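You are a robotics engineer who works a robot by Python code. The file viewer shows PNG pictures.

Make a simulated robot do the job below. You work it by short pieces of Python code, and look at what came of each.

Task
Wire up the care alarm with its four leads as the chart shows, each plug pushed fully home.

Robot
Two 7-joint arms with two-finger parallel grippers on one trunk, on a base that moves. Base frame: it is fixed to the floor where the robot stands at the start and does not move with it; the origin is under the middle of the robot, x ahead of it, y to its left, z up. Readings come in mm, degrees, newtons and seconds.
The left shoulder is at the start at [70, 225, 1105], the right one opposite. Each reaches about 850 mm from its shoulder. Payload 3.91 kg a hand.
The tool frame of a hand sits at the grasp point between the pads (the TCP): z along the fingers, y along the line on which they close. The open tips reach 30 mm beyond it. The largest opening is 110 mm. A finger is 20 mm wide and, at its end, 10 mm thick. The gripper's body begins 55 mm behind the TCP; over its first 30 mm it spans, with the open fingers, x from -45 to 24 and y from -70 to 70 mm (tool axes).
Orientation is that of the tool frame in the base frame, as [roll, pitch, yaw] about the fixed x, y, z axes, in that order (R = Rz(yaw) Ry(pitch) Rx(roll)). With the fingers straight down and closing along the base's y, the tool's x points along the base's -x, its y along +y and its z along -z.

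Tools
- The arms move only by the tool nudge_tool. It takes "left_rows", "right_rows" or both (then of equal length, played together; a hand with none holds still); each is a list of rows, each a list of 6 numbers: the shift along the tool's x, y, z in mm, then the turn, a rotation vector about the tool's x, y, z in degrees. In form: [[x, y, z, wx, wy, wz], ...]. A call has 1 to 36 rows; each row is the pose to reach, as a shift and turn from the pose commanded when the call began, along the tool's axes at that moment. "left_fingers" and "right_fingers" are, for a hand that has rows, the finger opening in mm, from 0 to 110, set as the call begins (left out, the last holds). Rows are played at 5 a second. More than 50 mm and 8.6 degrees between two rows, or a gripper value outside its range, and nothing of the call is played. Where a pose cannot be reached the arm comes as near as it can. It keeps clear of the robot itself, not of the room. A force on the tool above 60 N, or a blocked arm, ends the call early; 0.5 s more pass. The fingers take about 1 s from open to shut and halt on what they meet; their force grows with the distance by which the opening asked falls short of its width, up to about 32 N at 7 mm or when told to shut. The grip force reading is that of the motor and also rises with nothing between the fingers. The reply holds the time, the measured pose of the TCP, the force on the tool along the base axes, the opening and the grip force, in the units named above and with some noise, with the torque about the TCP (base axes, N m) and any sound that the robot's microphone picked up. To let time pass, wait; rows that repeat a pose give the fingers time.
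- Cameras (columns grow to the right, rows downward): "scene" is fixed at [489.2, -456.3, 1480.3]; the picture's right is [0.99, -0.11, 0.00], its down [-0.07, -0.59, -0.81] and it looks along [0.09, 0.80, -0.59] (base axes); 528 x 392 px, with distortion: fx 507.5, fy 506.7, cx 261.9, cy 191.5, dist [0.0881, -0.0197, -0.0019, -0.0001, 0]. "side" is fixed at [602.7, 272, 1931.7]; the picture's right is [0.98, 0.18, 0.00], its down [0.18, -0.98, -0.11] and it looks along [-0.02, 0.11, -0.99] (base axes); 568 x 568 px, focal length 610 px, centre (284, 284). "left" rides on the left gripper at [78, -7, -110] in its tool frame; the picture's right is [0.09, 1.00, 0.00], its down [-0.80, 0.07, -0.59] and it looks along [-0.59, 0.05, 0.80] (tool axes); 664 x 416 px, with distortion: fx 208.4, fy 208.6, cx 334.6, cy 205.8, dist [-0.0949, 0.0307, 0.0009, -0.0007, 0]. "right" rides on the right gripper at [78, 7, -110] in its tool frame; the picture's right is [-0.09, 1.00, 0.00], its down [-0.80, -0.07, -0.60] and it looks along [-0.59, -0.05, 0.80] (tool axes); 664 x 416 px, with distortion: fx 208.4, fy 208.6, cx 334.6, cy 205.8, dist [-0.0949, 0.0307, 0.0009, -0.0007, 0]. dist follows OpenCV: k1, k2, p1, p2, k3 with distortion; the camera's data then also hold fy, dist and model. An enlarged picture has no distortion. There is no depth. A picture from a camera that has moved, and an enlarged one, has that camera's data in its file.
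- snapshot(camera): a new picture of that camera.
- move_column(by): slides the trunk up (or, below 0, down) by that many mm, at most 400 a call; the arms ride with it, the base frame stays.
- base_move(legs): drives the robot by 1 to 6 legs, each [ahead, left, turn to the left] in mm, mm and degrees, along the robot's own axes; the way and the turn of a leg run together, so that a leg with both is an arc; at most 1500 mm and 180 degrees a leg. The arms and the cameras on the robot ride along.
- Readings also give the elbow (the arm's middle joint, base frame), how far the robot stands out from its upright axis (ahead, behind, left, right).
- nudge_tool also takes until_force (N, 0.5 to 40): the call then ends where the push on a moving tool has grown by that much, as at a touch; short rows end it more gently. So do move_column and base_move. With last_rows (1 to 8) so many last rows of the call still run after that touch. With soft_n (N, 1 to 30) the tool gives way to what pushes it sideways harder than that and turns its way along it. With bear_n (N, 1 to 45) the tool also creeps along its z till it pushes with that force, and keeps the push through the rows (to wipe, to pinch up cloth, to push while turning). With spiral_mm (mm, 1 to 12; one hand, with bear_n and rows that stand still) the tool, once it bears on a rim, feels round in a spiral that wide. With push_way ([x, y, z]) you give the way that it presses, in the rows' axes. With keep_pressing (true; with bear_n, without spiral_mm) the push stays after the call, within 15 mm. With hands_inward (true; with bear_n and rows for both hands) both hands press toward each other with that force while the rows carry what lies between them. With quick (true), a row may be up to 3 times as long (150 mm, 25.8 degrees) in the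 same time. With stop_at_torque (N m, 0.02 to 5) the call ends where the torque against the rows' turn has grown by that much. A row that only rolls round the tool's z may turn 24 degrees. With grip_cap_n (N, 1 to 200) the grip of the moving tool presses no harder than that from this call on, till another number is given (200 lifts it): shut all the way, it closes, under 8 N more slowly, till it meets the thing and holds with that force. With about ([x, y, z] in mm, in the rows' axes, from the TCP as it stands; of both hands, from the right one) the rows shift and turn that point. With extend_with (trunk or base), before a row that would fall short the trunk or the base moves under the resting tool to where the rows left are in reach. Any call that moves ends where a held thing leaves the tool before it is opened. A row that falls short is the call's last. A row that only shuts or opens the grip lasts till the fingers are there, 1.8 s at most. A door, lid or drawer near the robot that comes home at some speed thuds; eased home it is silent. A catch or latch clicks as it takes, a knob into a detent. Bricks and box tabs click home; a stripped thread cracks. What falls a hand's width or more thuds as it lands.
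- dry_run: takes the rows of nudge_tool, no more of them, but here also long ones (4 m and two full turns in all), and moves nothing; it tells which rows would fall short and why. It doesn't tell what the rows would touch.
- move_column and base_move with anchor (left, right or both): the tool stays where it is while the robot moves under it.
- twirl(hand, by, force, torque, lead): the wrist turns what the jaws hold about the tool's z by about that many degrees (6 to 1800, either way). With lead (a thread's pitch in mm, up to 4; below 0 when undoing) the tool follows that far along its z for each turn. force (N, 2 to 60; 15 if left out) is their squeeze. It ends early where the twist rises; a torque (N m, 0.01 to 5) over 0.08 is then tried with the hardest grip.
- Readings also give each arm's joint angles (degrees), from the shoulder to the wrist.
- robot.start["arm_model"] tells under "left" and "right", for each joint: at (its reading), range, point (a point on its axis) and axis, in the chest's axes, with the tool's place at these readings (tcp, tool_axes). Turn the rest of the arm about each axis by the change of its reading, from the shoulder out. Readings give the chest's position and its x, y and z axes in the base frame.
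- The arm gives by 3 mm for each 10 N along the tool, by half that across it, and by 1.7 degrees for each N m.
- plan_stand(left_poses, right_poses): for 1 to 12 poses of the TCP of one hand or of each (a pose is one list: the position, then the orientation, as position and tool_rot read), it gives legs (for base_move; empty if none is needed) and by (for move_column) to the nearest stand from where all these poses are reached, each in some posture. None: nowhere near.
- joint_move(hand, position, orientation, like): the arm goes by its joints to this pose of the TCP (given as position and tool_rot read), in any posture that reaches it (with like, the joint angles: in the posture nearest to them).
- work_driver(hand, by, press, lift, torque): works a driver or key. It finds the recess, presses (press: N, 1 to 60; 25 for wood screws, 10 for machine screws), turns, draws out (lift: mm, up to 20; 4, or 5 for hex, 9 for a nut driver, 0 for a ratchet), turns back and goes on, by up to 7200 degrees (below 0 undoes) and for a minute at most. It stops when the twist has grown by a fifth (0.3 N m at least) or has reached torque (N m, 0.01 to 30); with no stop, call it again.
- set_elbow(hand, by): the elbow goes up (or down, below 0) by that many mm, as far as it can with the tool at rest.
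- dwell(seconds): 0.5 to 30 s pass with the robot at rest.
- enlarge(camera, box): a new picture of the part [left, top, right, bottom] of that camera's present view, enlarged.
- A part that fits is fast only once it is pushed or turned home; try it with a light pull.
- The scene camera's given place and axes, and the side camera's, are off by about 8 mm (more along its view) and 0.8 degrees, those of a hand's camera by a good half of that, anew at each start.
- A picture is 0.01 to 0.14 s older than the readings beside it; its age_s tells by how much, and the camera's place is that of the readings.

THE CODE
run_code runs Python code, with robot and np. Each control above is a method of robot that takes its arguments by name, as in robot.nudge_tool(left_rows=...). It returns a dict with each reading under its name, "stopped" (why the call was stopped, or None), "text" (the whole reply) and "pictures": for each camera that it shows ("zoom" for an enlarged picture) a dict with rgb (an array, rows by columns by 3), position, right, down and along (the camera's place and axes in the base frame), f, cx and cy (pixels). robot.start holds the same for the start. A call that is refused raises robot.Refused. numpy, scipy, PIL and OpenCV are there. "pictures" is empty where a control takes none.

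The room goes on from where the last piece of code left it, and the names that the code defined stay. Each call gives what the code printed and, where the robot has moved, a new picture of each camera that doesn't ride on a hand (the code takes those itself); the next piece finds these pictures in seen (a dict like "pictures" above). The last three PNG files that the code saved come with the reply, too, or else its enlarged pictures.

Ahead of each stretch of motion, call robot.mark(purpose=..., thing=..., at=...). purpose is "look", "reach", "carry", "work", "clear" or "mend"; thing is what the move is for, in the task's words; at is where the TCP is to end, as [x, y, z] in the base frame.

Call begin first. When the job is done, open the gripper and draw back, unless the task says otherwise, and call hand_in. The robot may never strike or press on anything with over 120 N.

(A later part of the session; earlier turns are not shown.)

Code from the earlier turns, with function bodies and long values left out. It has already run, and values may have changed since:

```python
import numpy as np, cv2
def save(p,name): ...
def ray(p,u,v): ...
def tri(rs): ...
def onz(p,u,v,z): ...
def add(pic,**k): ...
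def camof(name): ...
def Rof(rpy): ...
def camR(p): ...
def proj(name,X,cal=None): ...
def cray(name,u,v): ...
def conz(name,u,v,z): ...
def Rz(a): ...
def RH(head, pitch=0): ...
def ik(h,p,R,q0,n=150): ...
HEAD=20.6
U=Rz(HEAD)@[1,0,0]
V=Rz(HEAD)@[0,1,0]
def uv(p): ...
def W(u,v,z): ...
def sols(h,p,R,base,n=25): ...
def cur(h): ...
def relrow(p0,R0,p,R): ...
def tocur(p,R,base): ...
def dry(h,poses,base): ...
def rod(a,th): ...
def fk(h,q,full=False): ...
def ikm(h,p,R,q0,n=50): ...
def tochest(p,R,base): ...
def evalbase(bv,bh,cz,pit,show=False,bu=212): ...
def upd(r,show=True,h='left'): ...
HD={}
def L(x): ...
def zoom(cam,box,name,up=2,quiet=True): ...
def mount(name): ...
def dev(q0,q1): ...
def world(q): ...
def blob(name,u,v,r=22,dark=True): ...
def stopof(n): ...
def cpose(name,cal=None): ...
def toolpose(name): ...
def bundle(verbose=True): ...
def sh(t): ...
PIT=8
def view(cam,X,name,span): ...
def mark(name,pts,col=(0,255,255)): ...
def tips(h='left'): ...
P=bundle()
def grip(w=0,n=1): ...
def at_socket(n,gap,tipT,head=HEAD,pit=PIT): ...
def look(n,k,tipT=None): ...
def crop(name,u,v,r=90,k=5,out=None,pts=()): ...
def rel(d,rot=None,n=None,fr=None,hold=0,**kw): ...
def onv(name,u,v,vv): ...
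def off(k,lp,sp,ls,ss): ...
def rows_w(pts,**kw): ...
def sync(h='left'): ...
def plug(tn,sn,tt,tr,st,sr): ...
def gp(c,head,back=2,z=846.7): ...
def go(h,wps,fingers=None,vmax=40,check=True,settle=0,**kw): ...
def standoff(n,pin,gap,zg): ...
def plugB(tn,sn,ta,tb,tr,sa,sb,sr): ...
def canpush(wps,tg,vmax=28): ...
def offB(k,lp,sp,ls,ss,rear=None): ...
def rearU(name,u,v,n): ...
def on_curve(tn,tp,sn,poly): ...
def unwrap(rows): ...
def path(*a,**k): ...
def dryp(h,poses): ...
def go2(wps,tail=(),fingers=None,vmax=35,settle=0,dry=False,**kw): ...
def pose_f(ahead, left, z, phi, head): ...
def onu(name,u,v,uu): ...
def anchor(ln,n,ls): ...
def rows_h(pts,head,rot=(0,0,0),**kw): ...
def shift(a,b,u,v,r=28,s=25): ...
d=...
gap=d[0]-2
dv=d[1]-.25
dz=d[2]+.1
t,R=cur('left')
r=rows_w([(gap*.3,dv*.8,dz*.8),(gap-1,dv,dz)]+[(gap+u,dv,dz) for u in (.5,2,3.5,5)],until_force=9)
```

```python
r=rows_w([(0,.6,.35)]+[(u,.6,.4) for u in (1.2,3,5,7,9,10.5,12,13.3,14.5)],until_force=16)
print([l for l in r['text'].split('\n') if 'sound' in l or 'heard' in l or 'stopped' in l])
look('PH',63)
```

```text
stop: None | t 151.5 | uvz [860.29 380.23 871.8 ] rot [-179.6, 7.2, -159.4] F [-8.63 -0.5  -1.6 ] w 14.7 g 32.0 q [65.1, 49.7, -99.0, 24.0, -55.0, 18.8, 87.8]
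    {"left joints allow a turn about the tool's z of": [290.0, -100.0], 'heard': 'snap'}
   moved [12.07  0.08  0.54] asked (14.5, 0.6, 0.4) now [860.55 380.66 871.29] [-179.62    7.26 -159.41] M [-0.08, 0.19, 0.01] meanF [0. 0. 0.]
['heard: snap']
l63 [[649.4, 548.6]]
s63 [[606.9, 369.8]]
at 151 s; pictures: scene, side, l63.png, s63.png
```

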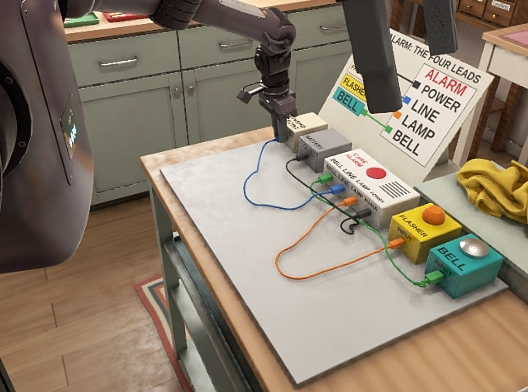

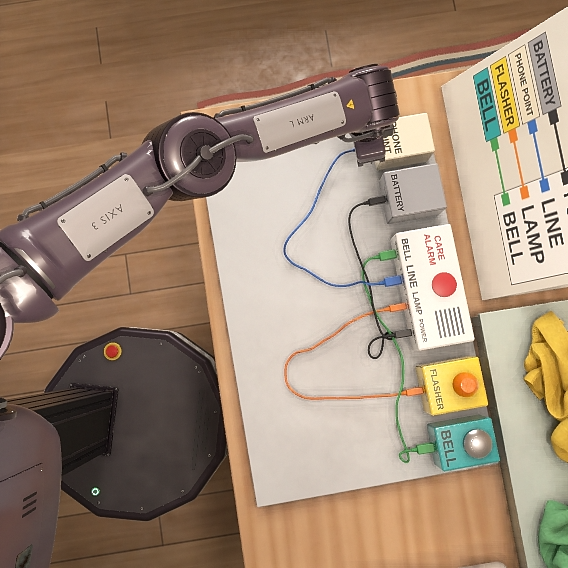

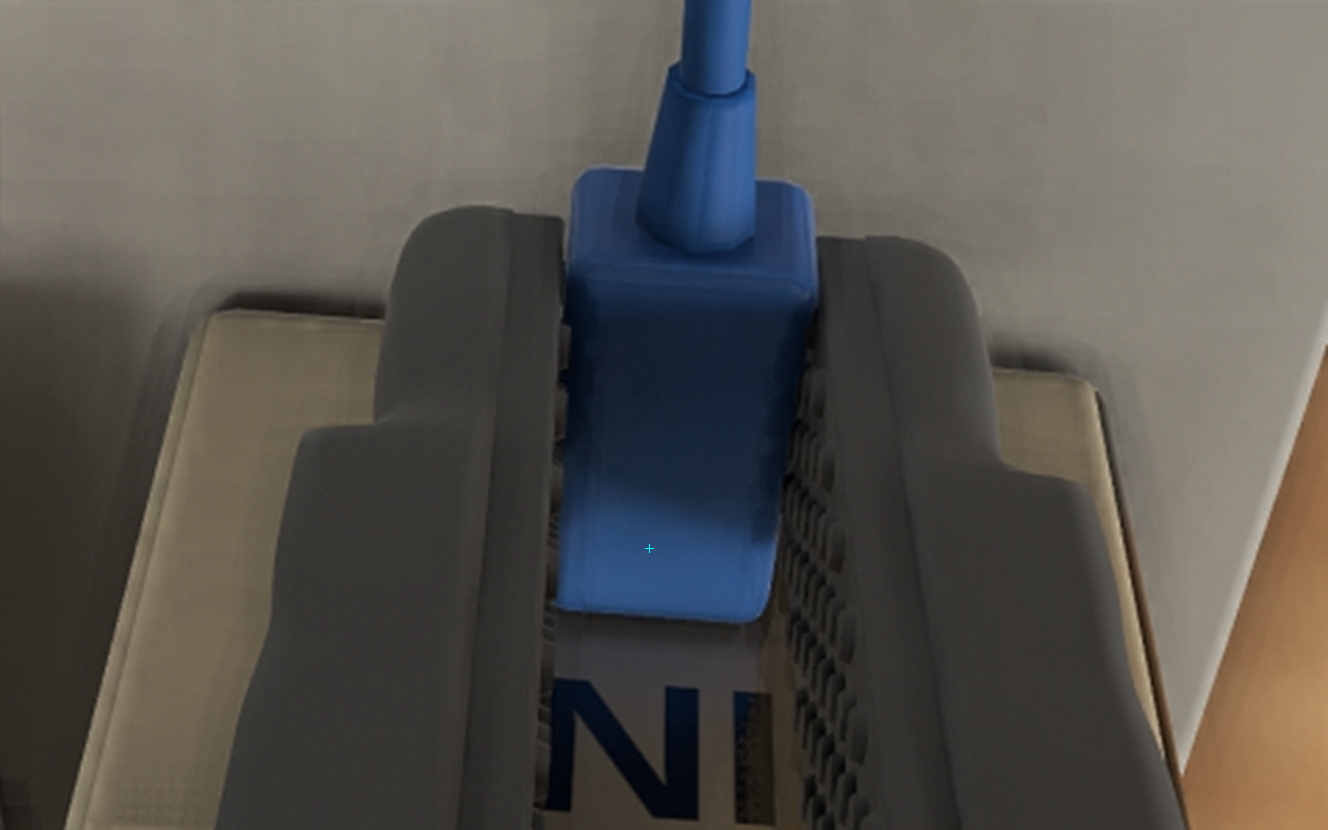

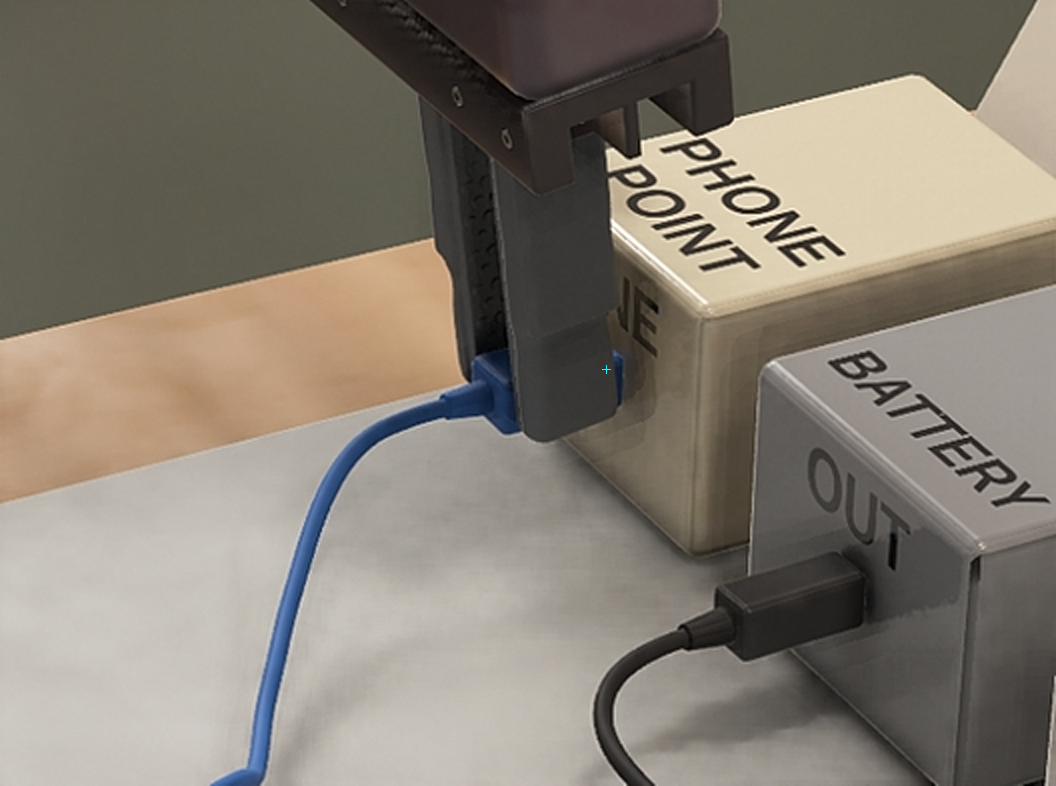

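```python
rearU('s63',442,406,'PH');crop('s63',530,390,110,5)
t,R=cur('left')
for u in (1.5,2.5,4): print(u,robot.dry_run(left_rows=[list(map(float,np.r_[R.T@W(u,0,0),0,0,0]))])['text'])
```

```text
PH rear to face 40.34 dz 1.53
s63 origin 420 307 scale 5
1.5 every row is in reach
2.5 every row is in reach
4 every row is in reach
at 151 s; pictures: scene, side, s63_c.png
```

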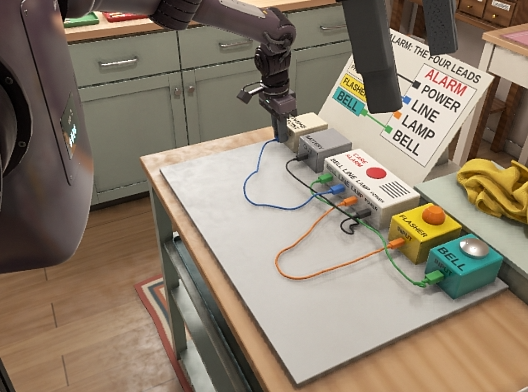

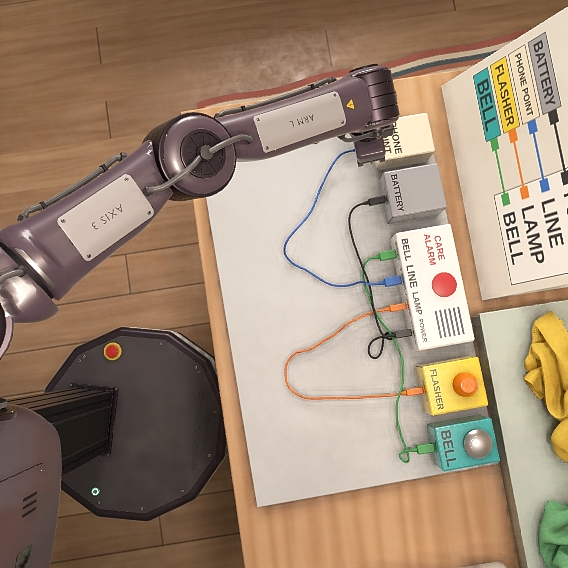

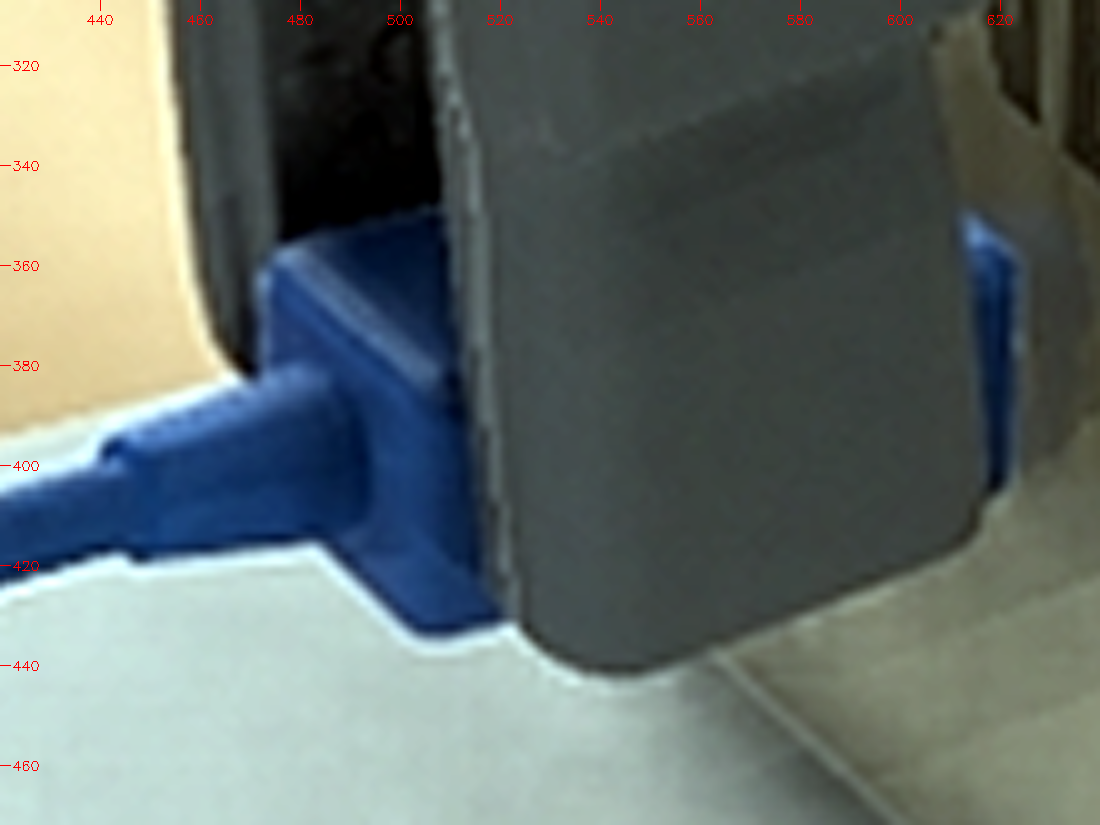

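```python
r=rows_w([(1.2,0,0),(2.4,0,0),(2.4,0,0)])
look('PH',64);print(shift('s63','s64',455,405,22,10))
```

```text
stop: None | t 152.1 | uvz [860.42 380.29 872.  ] rot [-179.6, 6.9, -159.4] F [-13.24  -1.11   0.2 ] w 14.7 g 32.3 q [65.2, 48.0, -100.4, 21.2, -55.2, 20.6, 87.5]
    {"left joints allow a turn about the tool's z of": [290.0, -90.0]}
   moved [-0.37  0.59  0.17] asked (2.4, 0, 0) now [860.18 381.25 871.46] [-179.59    6.93 -159.43] M [-0.15, 0.25, -0.01] meanF [0. 0. 0.]
l64 [[650.8, 551.6]]
s64 [[606.9, 369.8]]
(0.95, -0.72, 0.99)
at 152 s; pictures: scene, side, l64.png, s64.png
```

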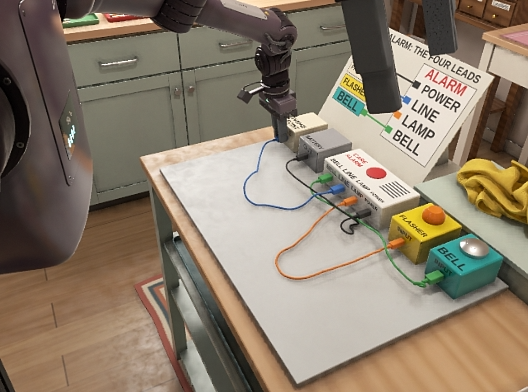

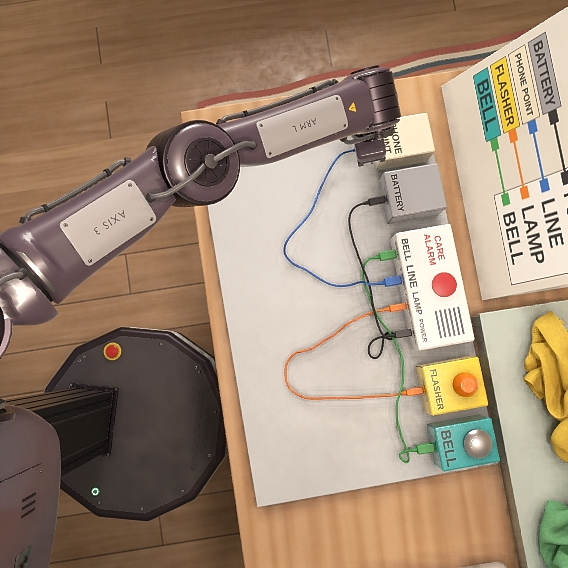

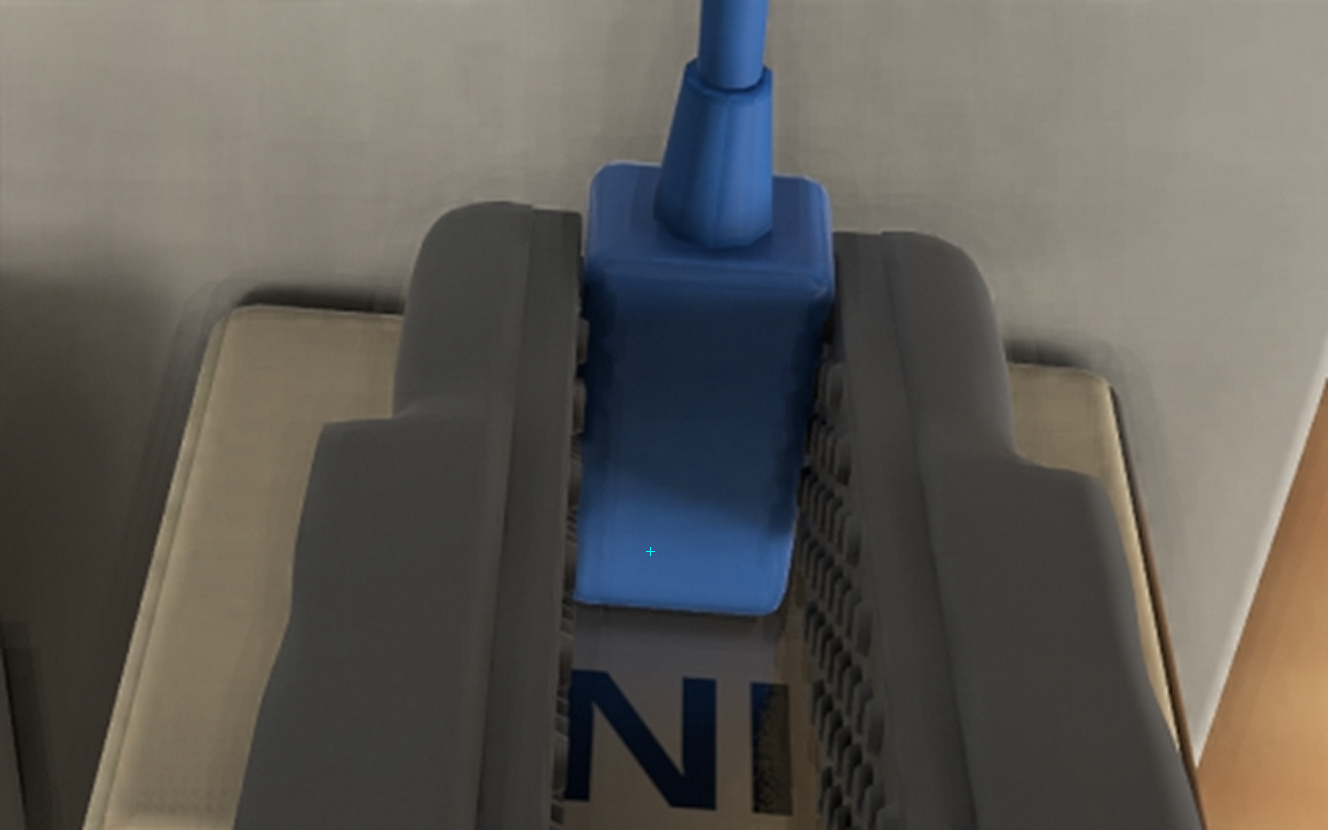

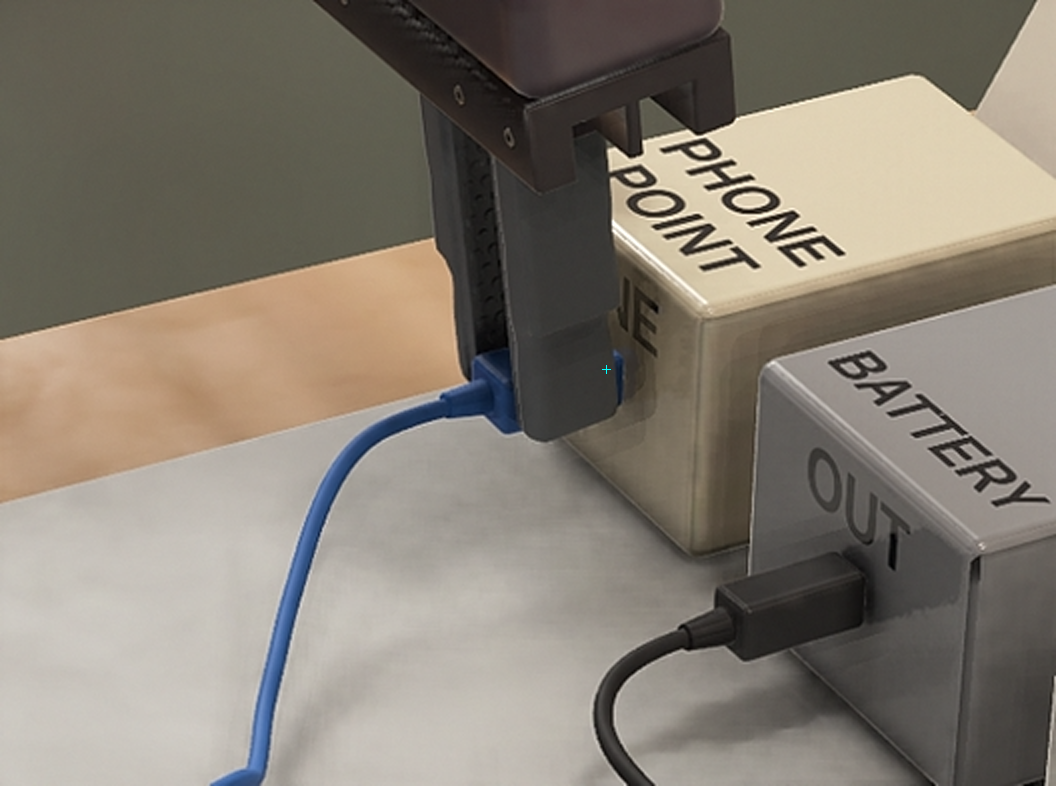

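```python
t,R=cur('left')
robot.mark(purpose='work',thing='blue plug in the PHONE POINT socket, light pull to check',at=L(t-1*U))
r=rows_w([(-3.2,0,0)]+[(-6.6,0,0)]*3)
look('PH',65);print(shift('s64','s65',455,405,22,10))
```

```text
stop: None | t 153.0 | uvz [860.06 380.2  871.6 ] rot [-179.7, 7.8, -159.4] F [-1.37 -0.23 -1.3 ] w 14.7 g 32.1 q [64.7, 52.3, -96.8, 28.2, -54.5, 16.1, 88.3]
    {'left_mean force': [-1.82, -0.8, -0.42], 'right_mean force': [0.04, -0.05, -0.24], "left joints allow a turn about the tool's z of": [290.0, -120.0]}
   moved [-0.24 -0.31 -0.43] asked (-6.6, 0, 0) now [859.94 380.93 871.04] [-179.75    7.8  -159.41] M [0.02, 0.04, 0.03] meanF [-1.99 -0.11 -0.42]
l65 [[651.1, 550.6]]
s65 [[606.9, 369.8]]
(0.15, 2.24, 0.99)
at 153 s; pictures: scene, side, l65.png, s65.png
```

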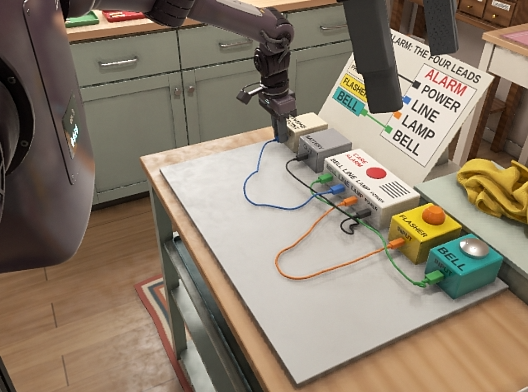

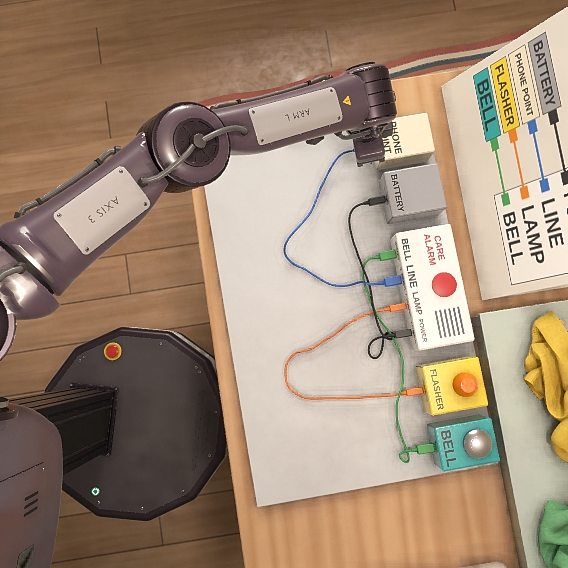

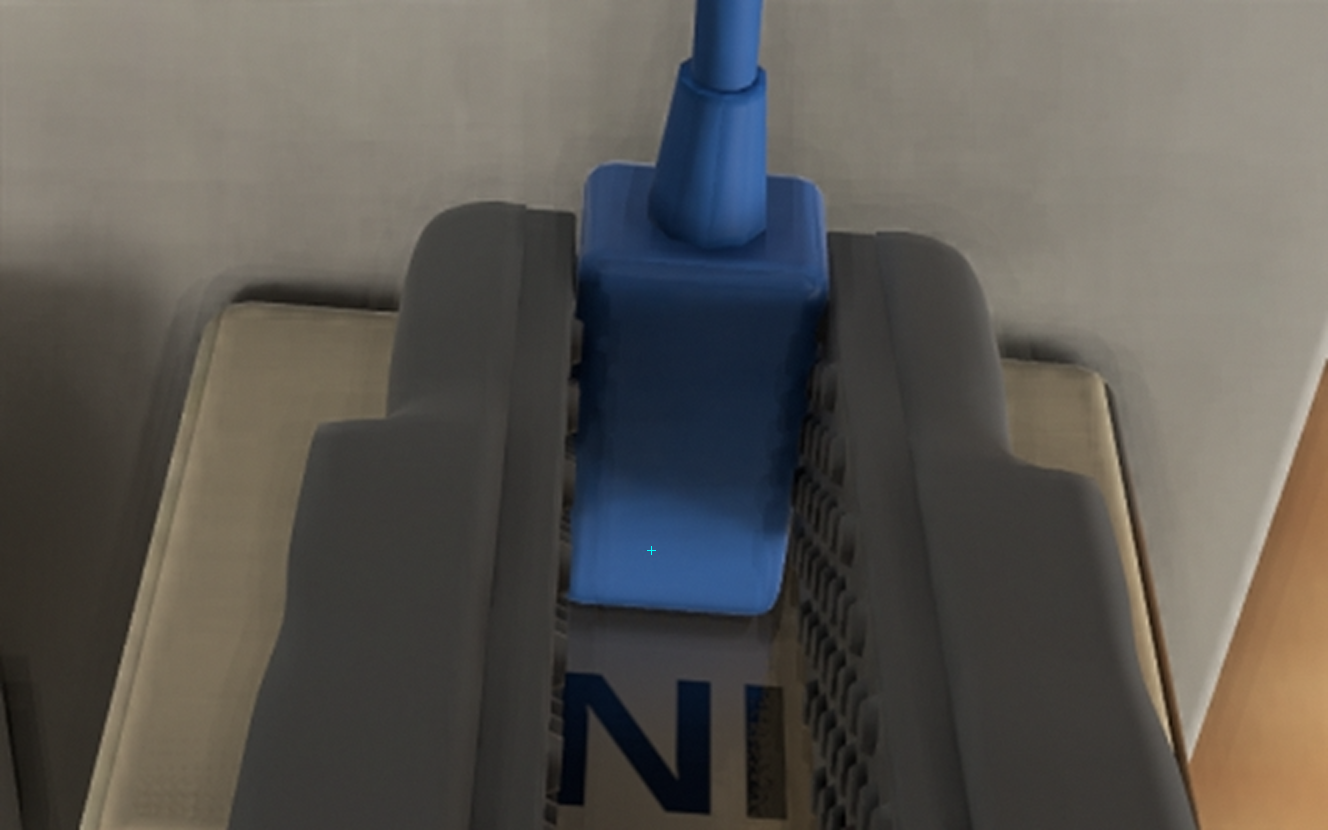

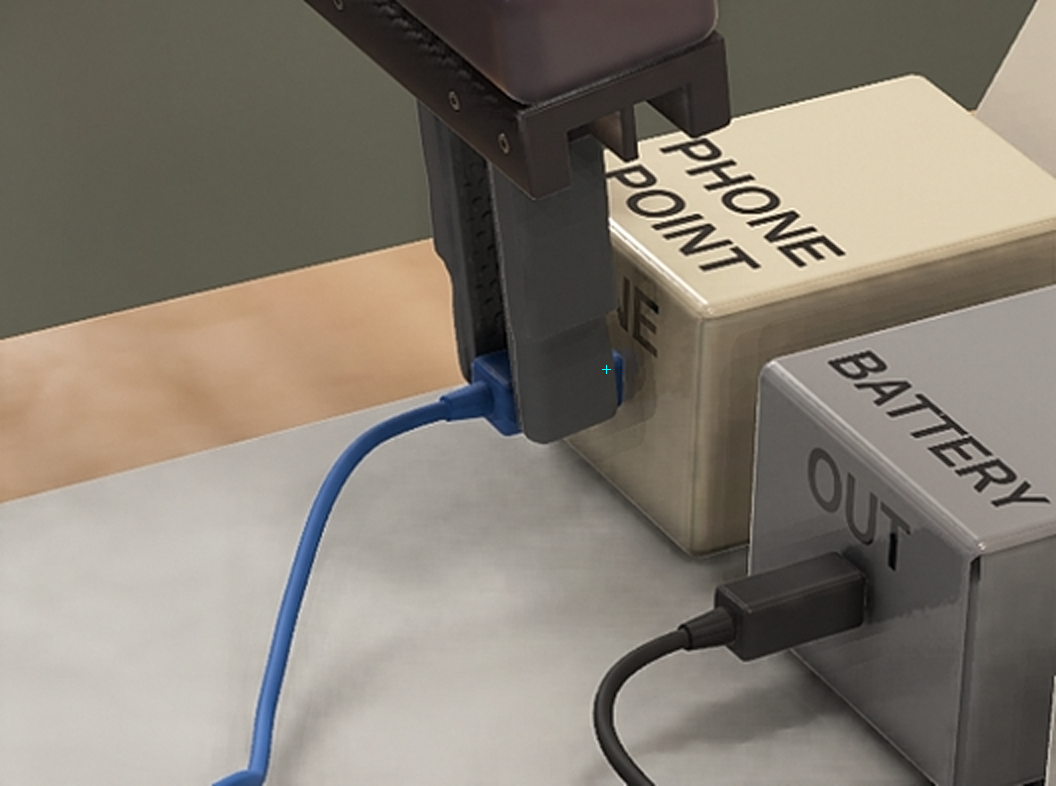

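```python
r=rows_w([(-2.7,0,0)]*3)
look('PH',66);print(shift('s65','s66',455,405,22,10))
```

```text
stop: None | t 153.7 | uvz [859.81 380.09 871.4 ] rot [-179.7, 8.3, -159.3] F [ 6.03  2.11 -1.4 ] w 14.6 g 32.9 q [64.3, 54.0, -95.5, 31.2, -54.0, 14.4, 89.0]
    {'left_mean force': [3.81, 2.91, -1.98], 'right_mean force': [-0.16, -0.49, 0.48], "left joints allow a turn about the tool's z of": [290.0, -110.0]}
   moved [-0.   -0.22 -0.57] asked (-2.7, 0, 0) now [859.94 380.72 870.47] [-179.75    8.26 -159.28] M [0.03, -0.06, 0.03] meanF [ 4.59  1.38 -1.98]
l66 [[649.1, 549.4]]
s66 [[606.9, 369.8]]
(-0.08, 1.72, 0.99)
at 154 s; pictures: scene, side, l66.png, s66.png
```

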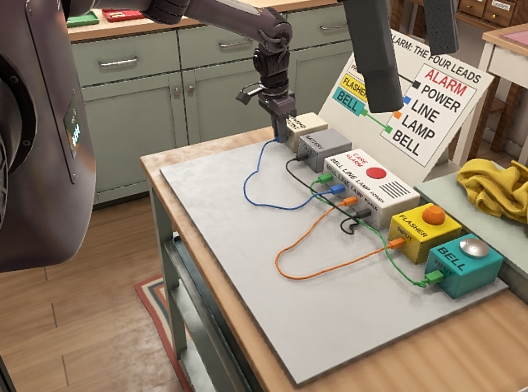

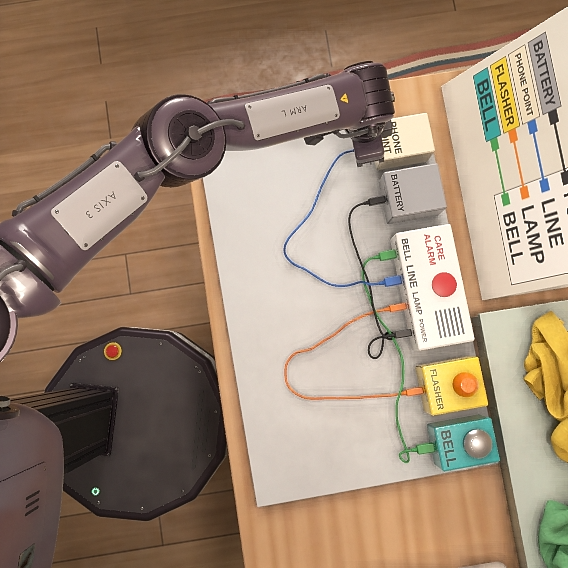

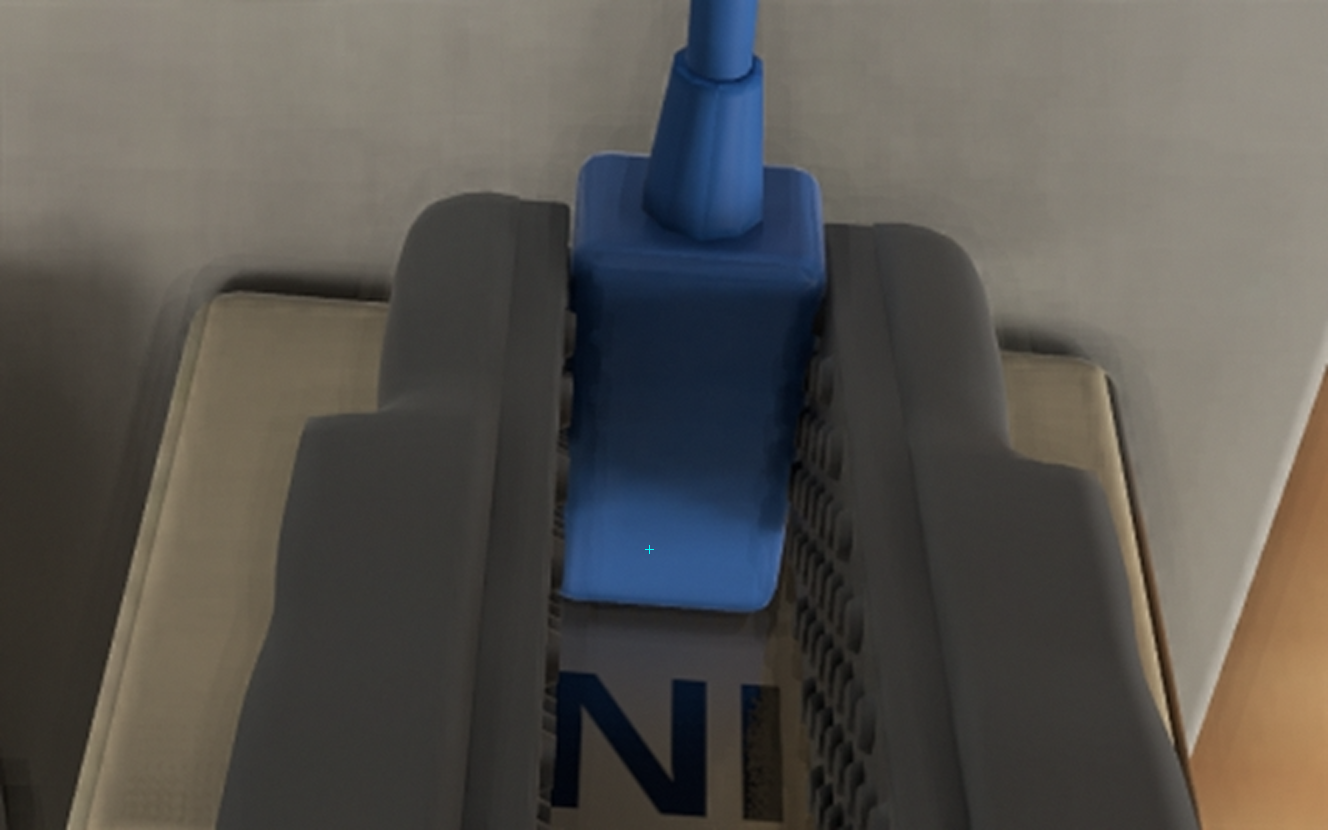

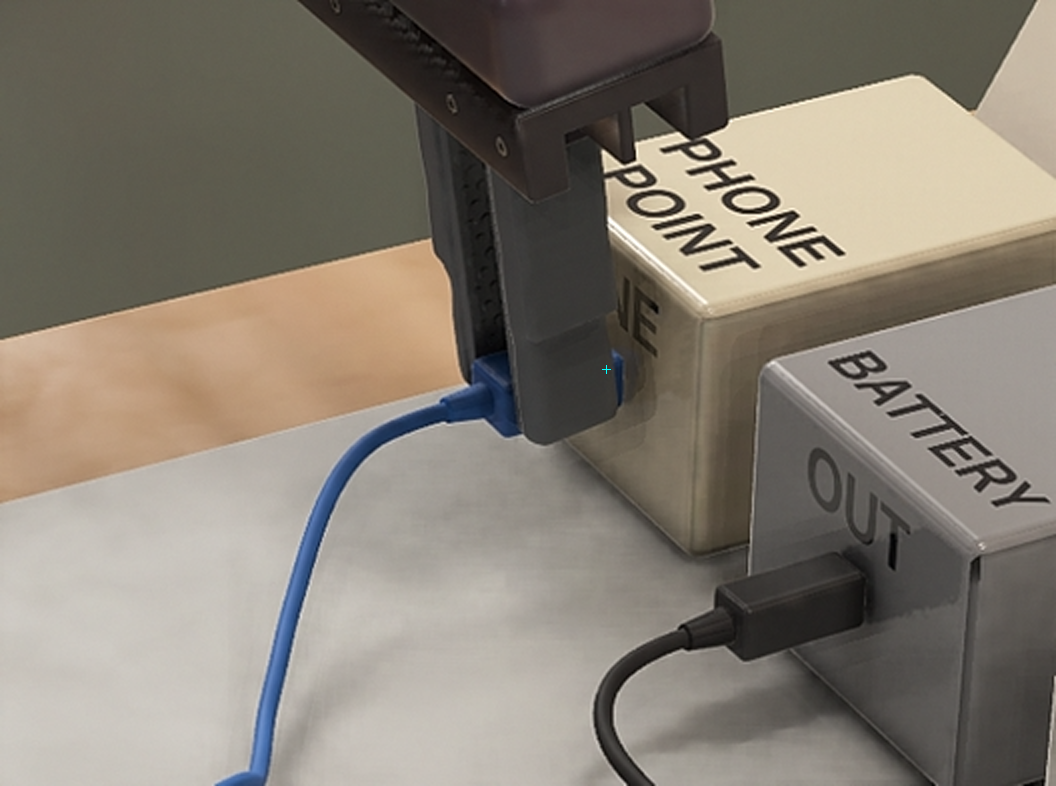

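```python
t,R=cur('left');HD['left']=HEAD
end=W(700,370,1020)
robot.mark(purpose='clear',thing='blue lead, plug in the PHONE POINT socket',at=L(end))
grip(27);t,R=sync()
r=go('left',[(t+[0,0,34]-3*U,HEAD,PIT),(W(810,378,965),HEAD,PIT),(end,HEAD,PIT)],vmax=36)
view('side',W(850,330,842),'t67',200)
view('side',W(850,105,842),'t68',220)
view('side',W(850,-120,842),'t69',200)
```

```text
stop: None | t 155.9 | uvz [856.6  380.65 873.2 ] rot [-179.7, 8.2, -159.1] F [0.12 0.6  0.8 ] w 26.6 g 0.1 q [64.4, 54.3, -95.4, 31.6, -54.3, 14.2, 89.0]
    {'left_mean force': [0.39, 0.37, -0.3], 'right_mean force': [0.16, -0.07, -0.03], "left joints allow a turn about the tool's z of": [290.0, -110.0]}
stop: None | t 158.6 | uvz [ 698.84  368.8  1017.9 ] rot [-179.9, 7.7, -159.7] F [-0.2  -0.25  0.1 ] w 26.6 g 0.0 q [70.6, 100.4, -85.2, 99.0, -67.7, -0.8, 104.0]
    {"left joints allow a turn about the tool's z of": [270.0, -70.0]}
   at [ 698.48  369.34 1017.79] aim [ 700.  370. 1020.]
at 159 s; pictures: scene, side, t67.png, t68.png, t69.png
```

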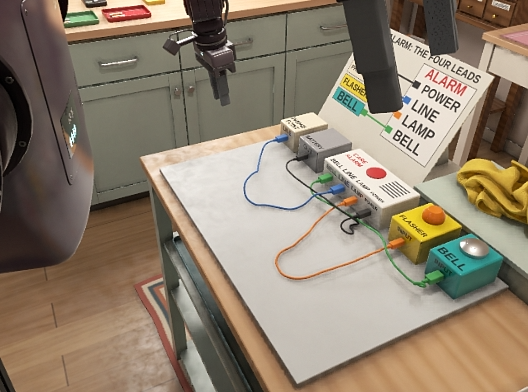

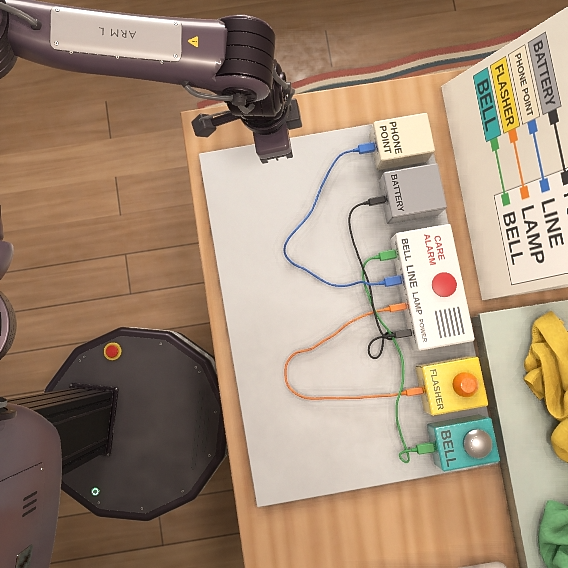

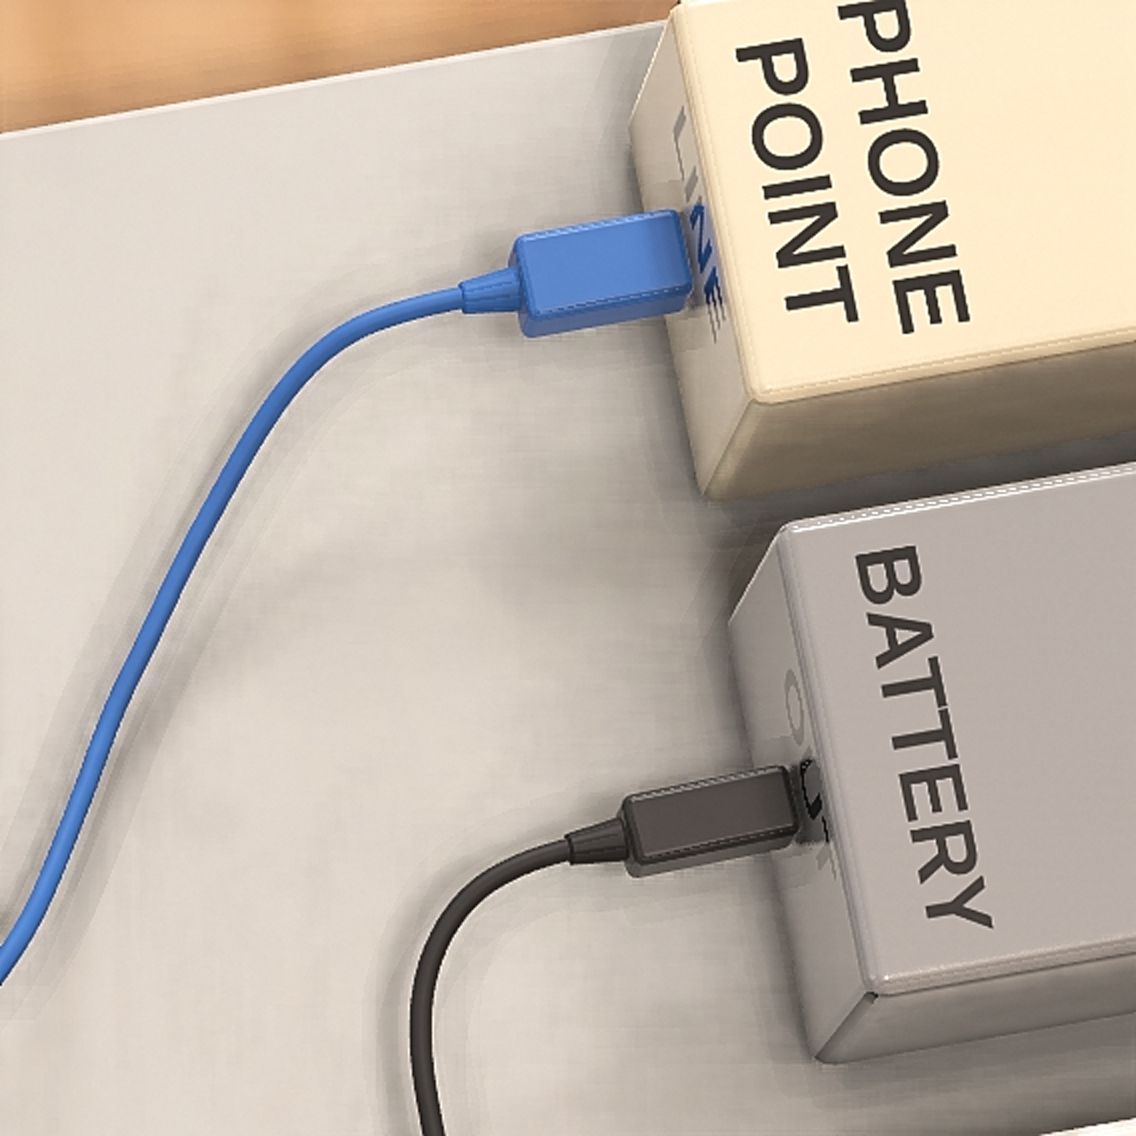

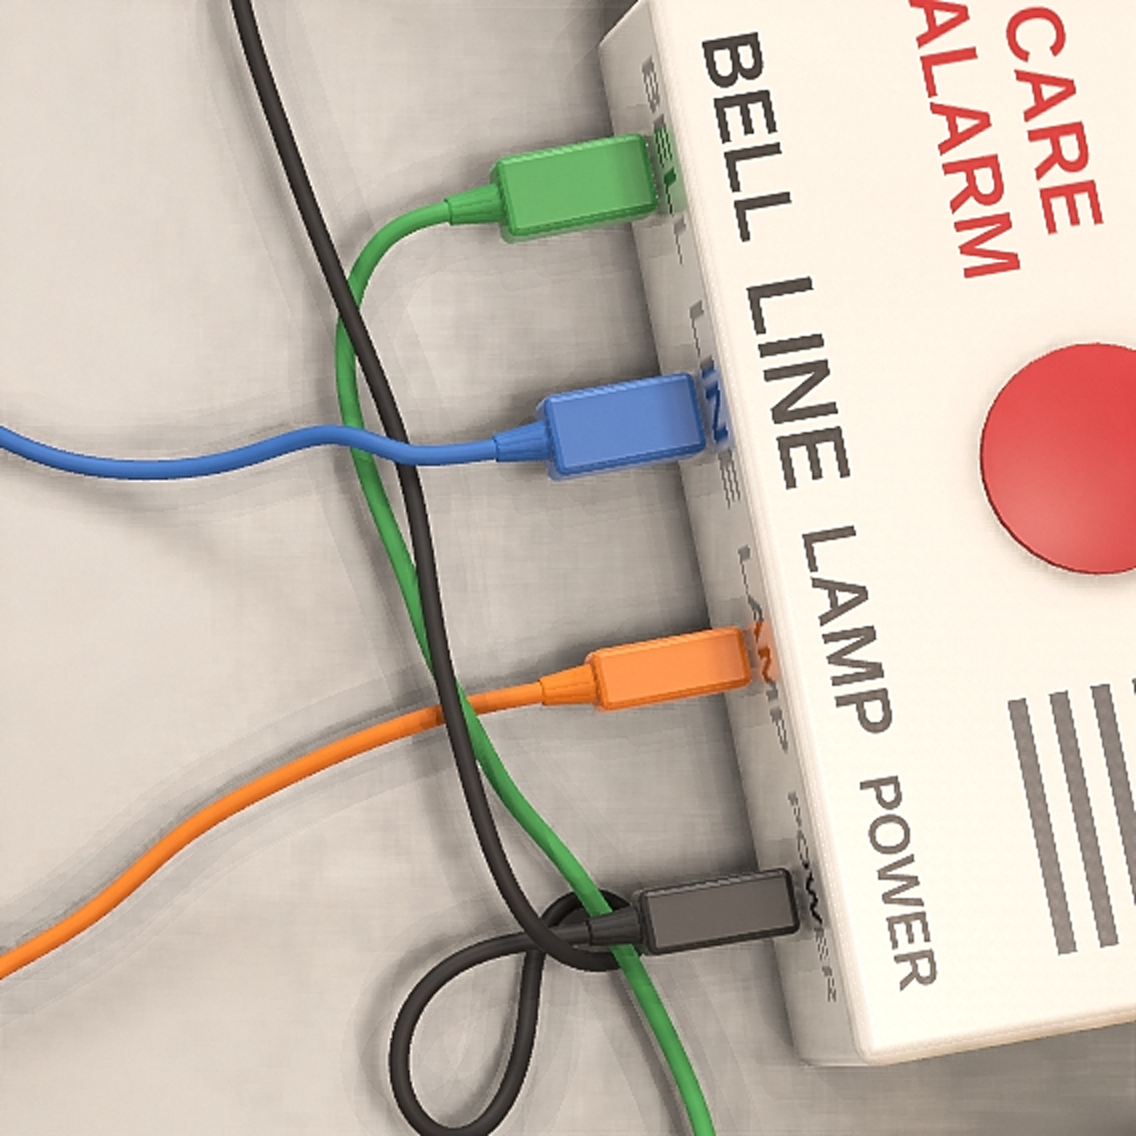

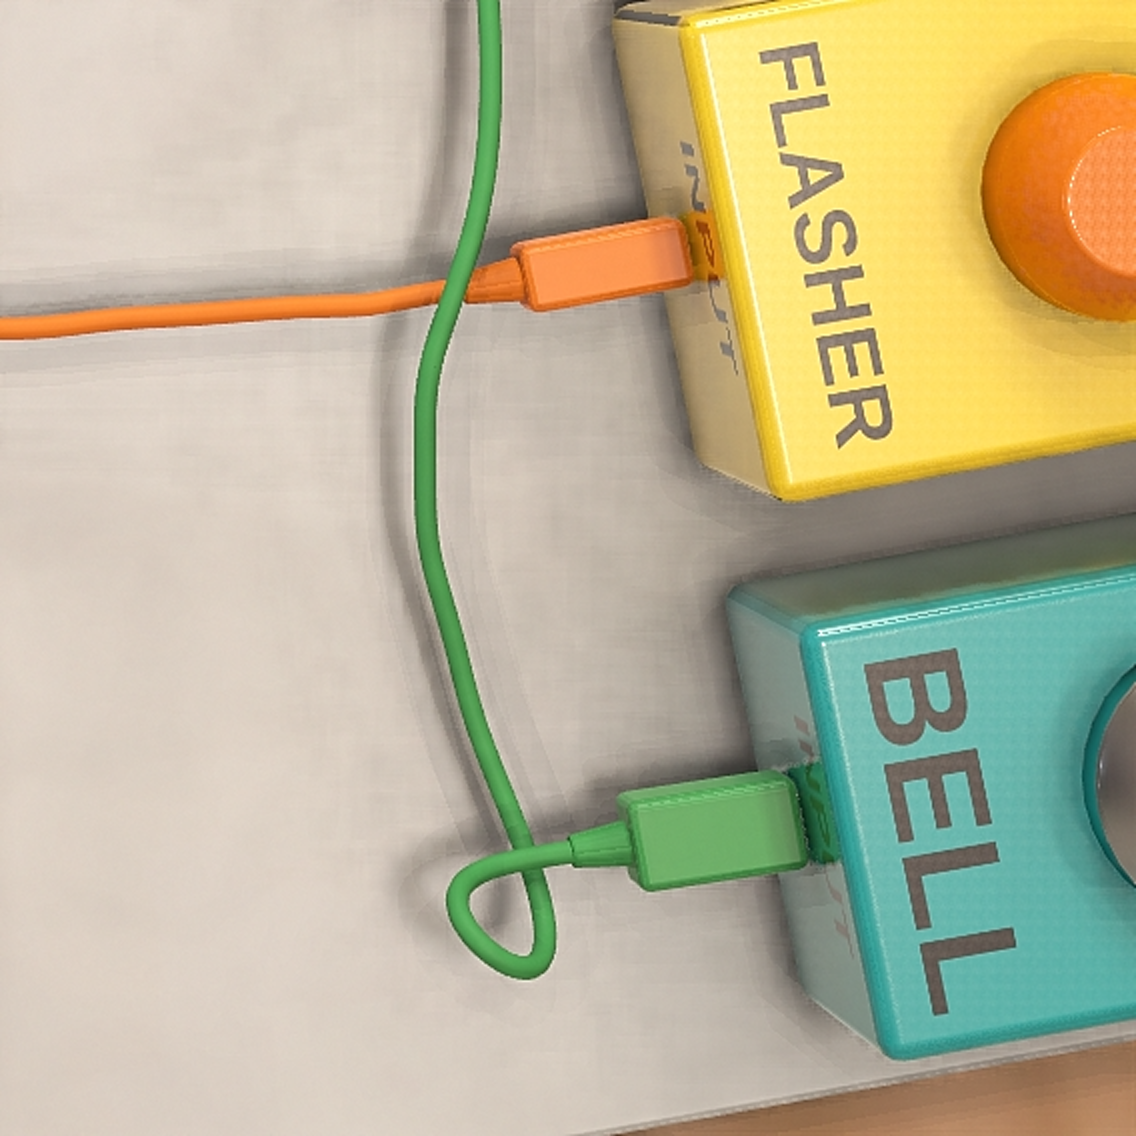

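```python
rear={'PH':('t67',463,298),'BAT':('t67',568,850),'aBELL':('t68',448,211),'aLINE':('t68',497,448),'aLAMP':('t68',541,692),'aPOW':('t68',590,932),'FL':('t69',466,291),'BELL':('t69',571,852)}
for n,(nm,u,v) in rear.items():
    o,dd=cray(nm,u,v);x=o+dd*(P[n][2]-o[2])/dd[2];print(n,'rear to face',round((P[n]-x)@U,1),'side',round((x-P[n])@V,1))
view('scene',W(860,240,842),'s70',270)
view('scene',W(860,-45,842),'s71',300)
zoom('side',[430,10,568,300],'t72')
```

```text
PH rear to face 39.2 side -0.2
BAT rear to face 39.8 side -1.3
aBELL rear to face 39.8 side -0.1
aLINE rear to face 39.1 side 0.4
aLAMP rear to face 39.8 side 0.2
aPOW rear to face 39.2 side 0.8
FL rear to face 39.2 side -0.4
BELL rear to face 39.8 side 1.2
at 159 s; pictures: s70.png, s71.png, t72.png
```

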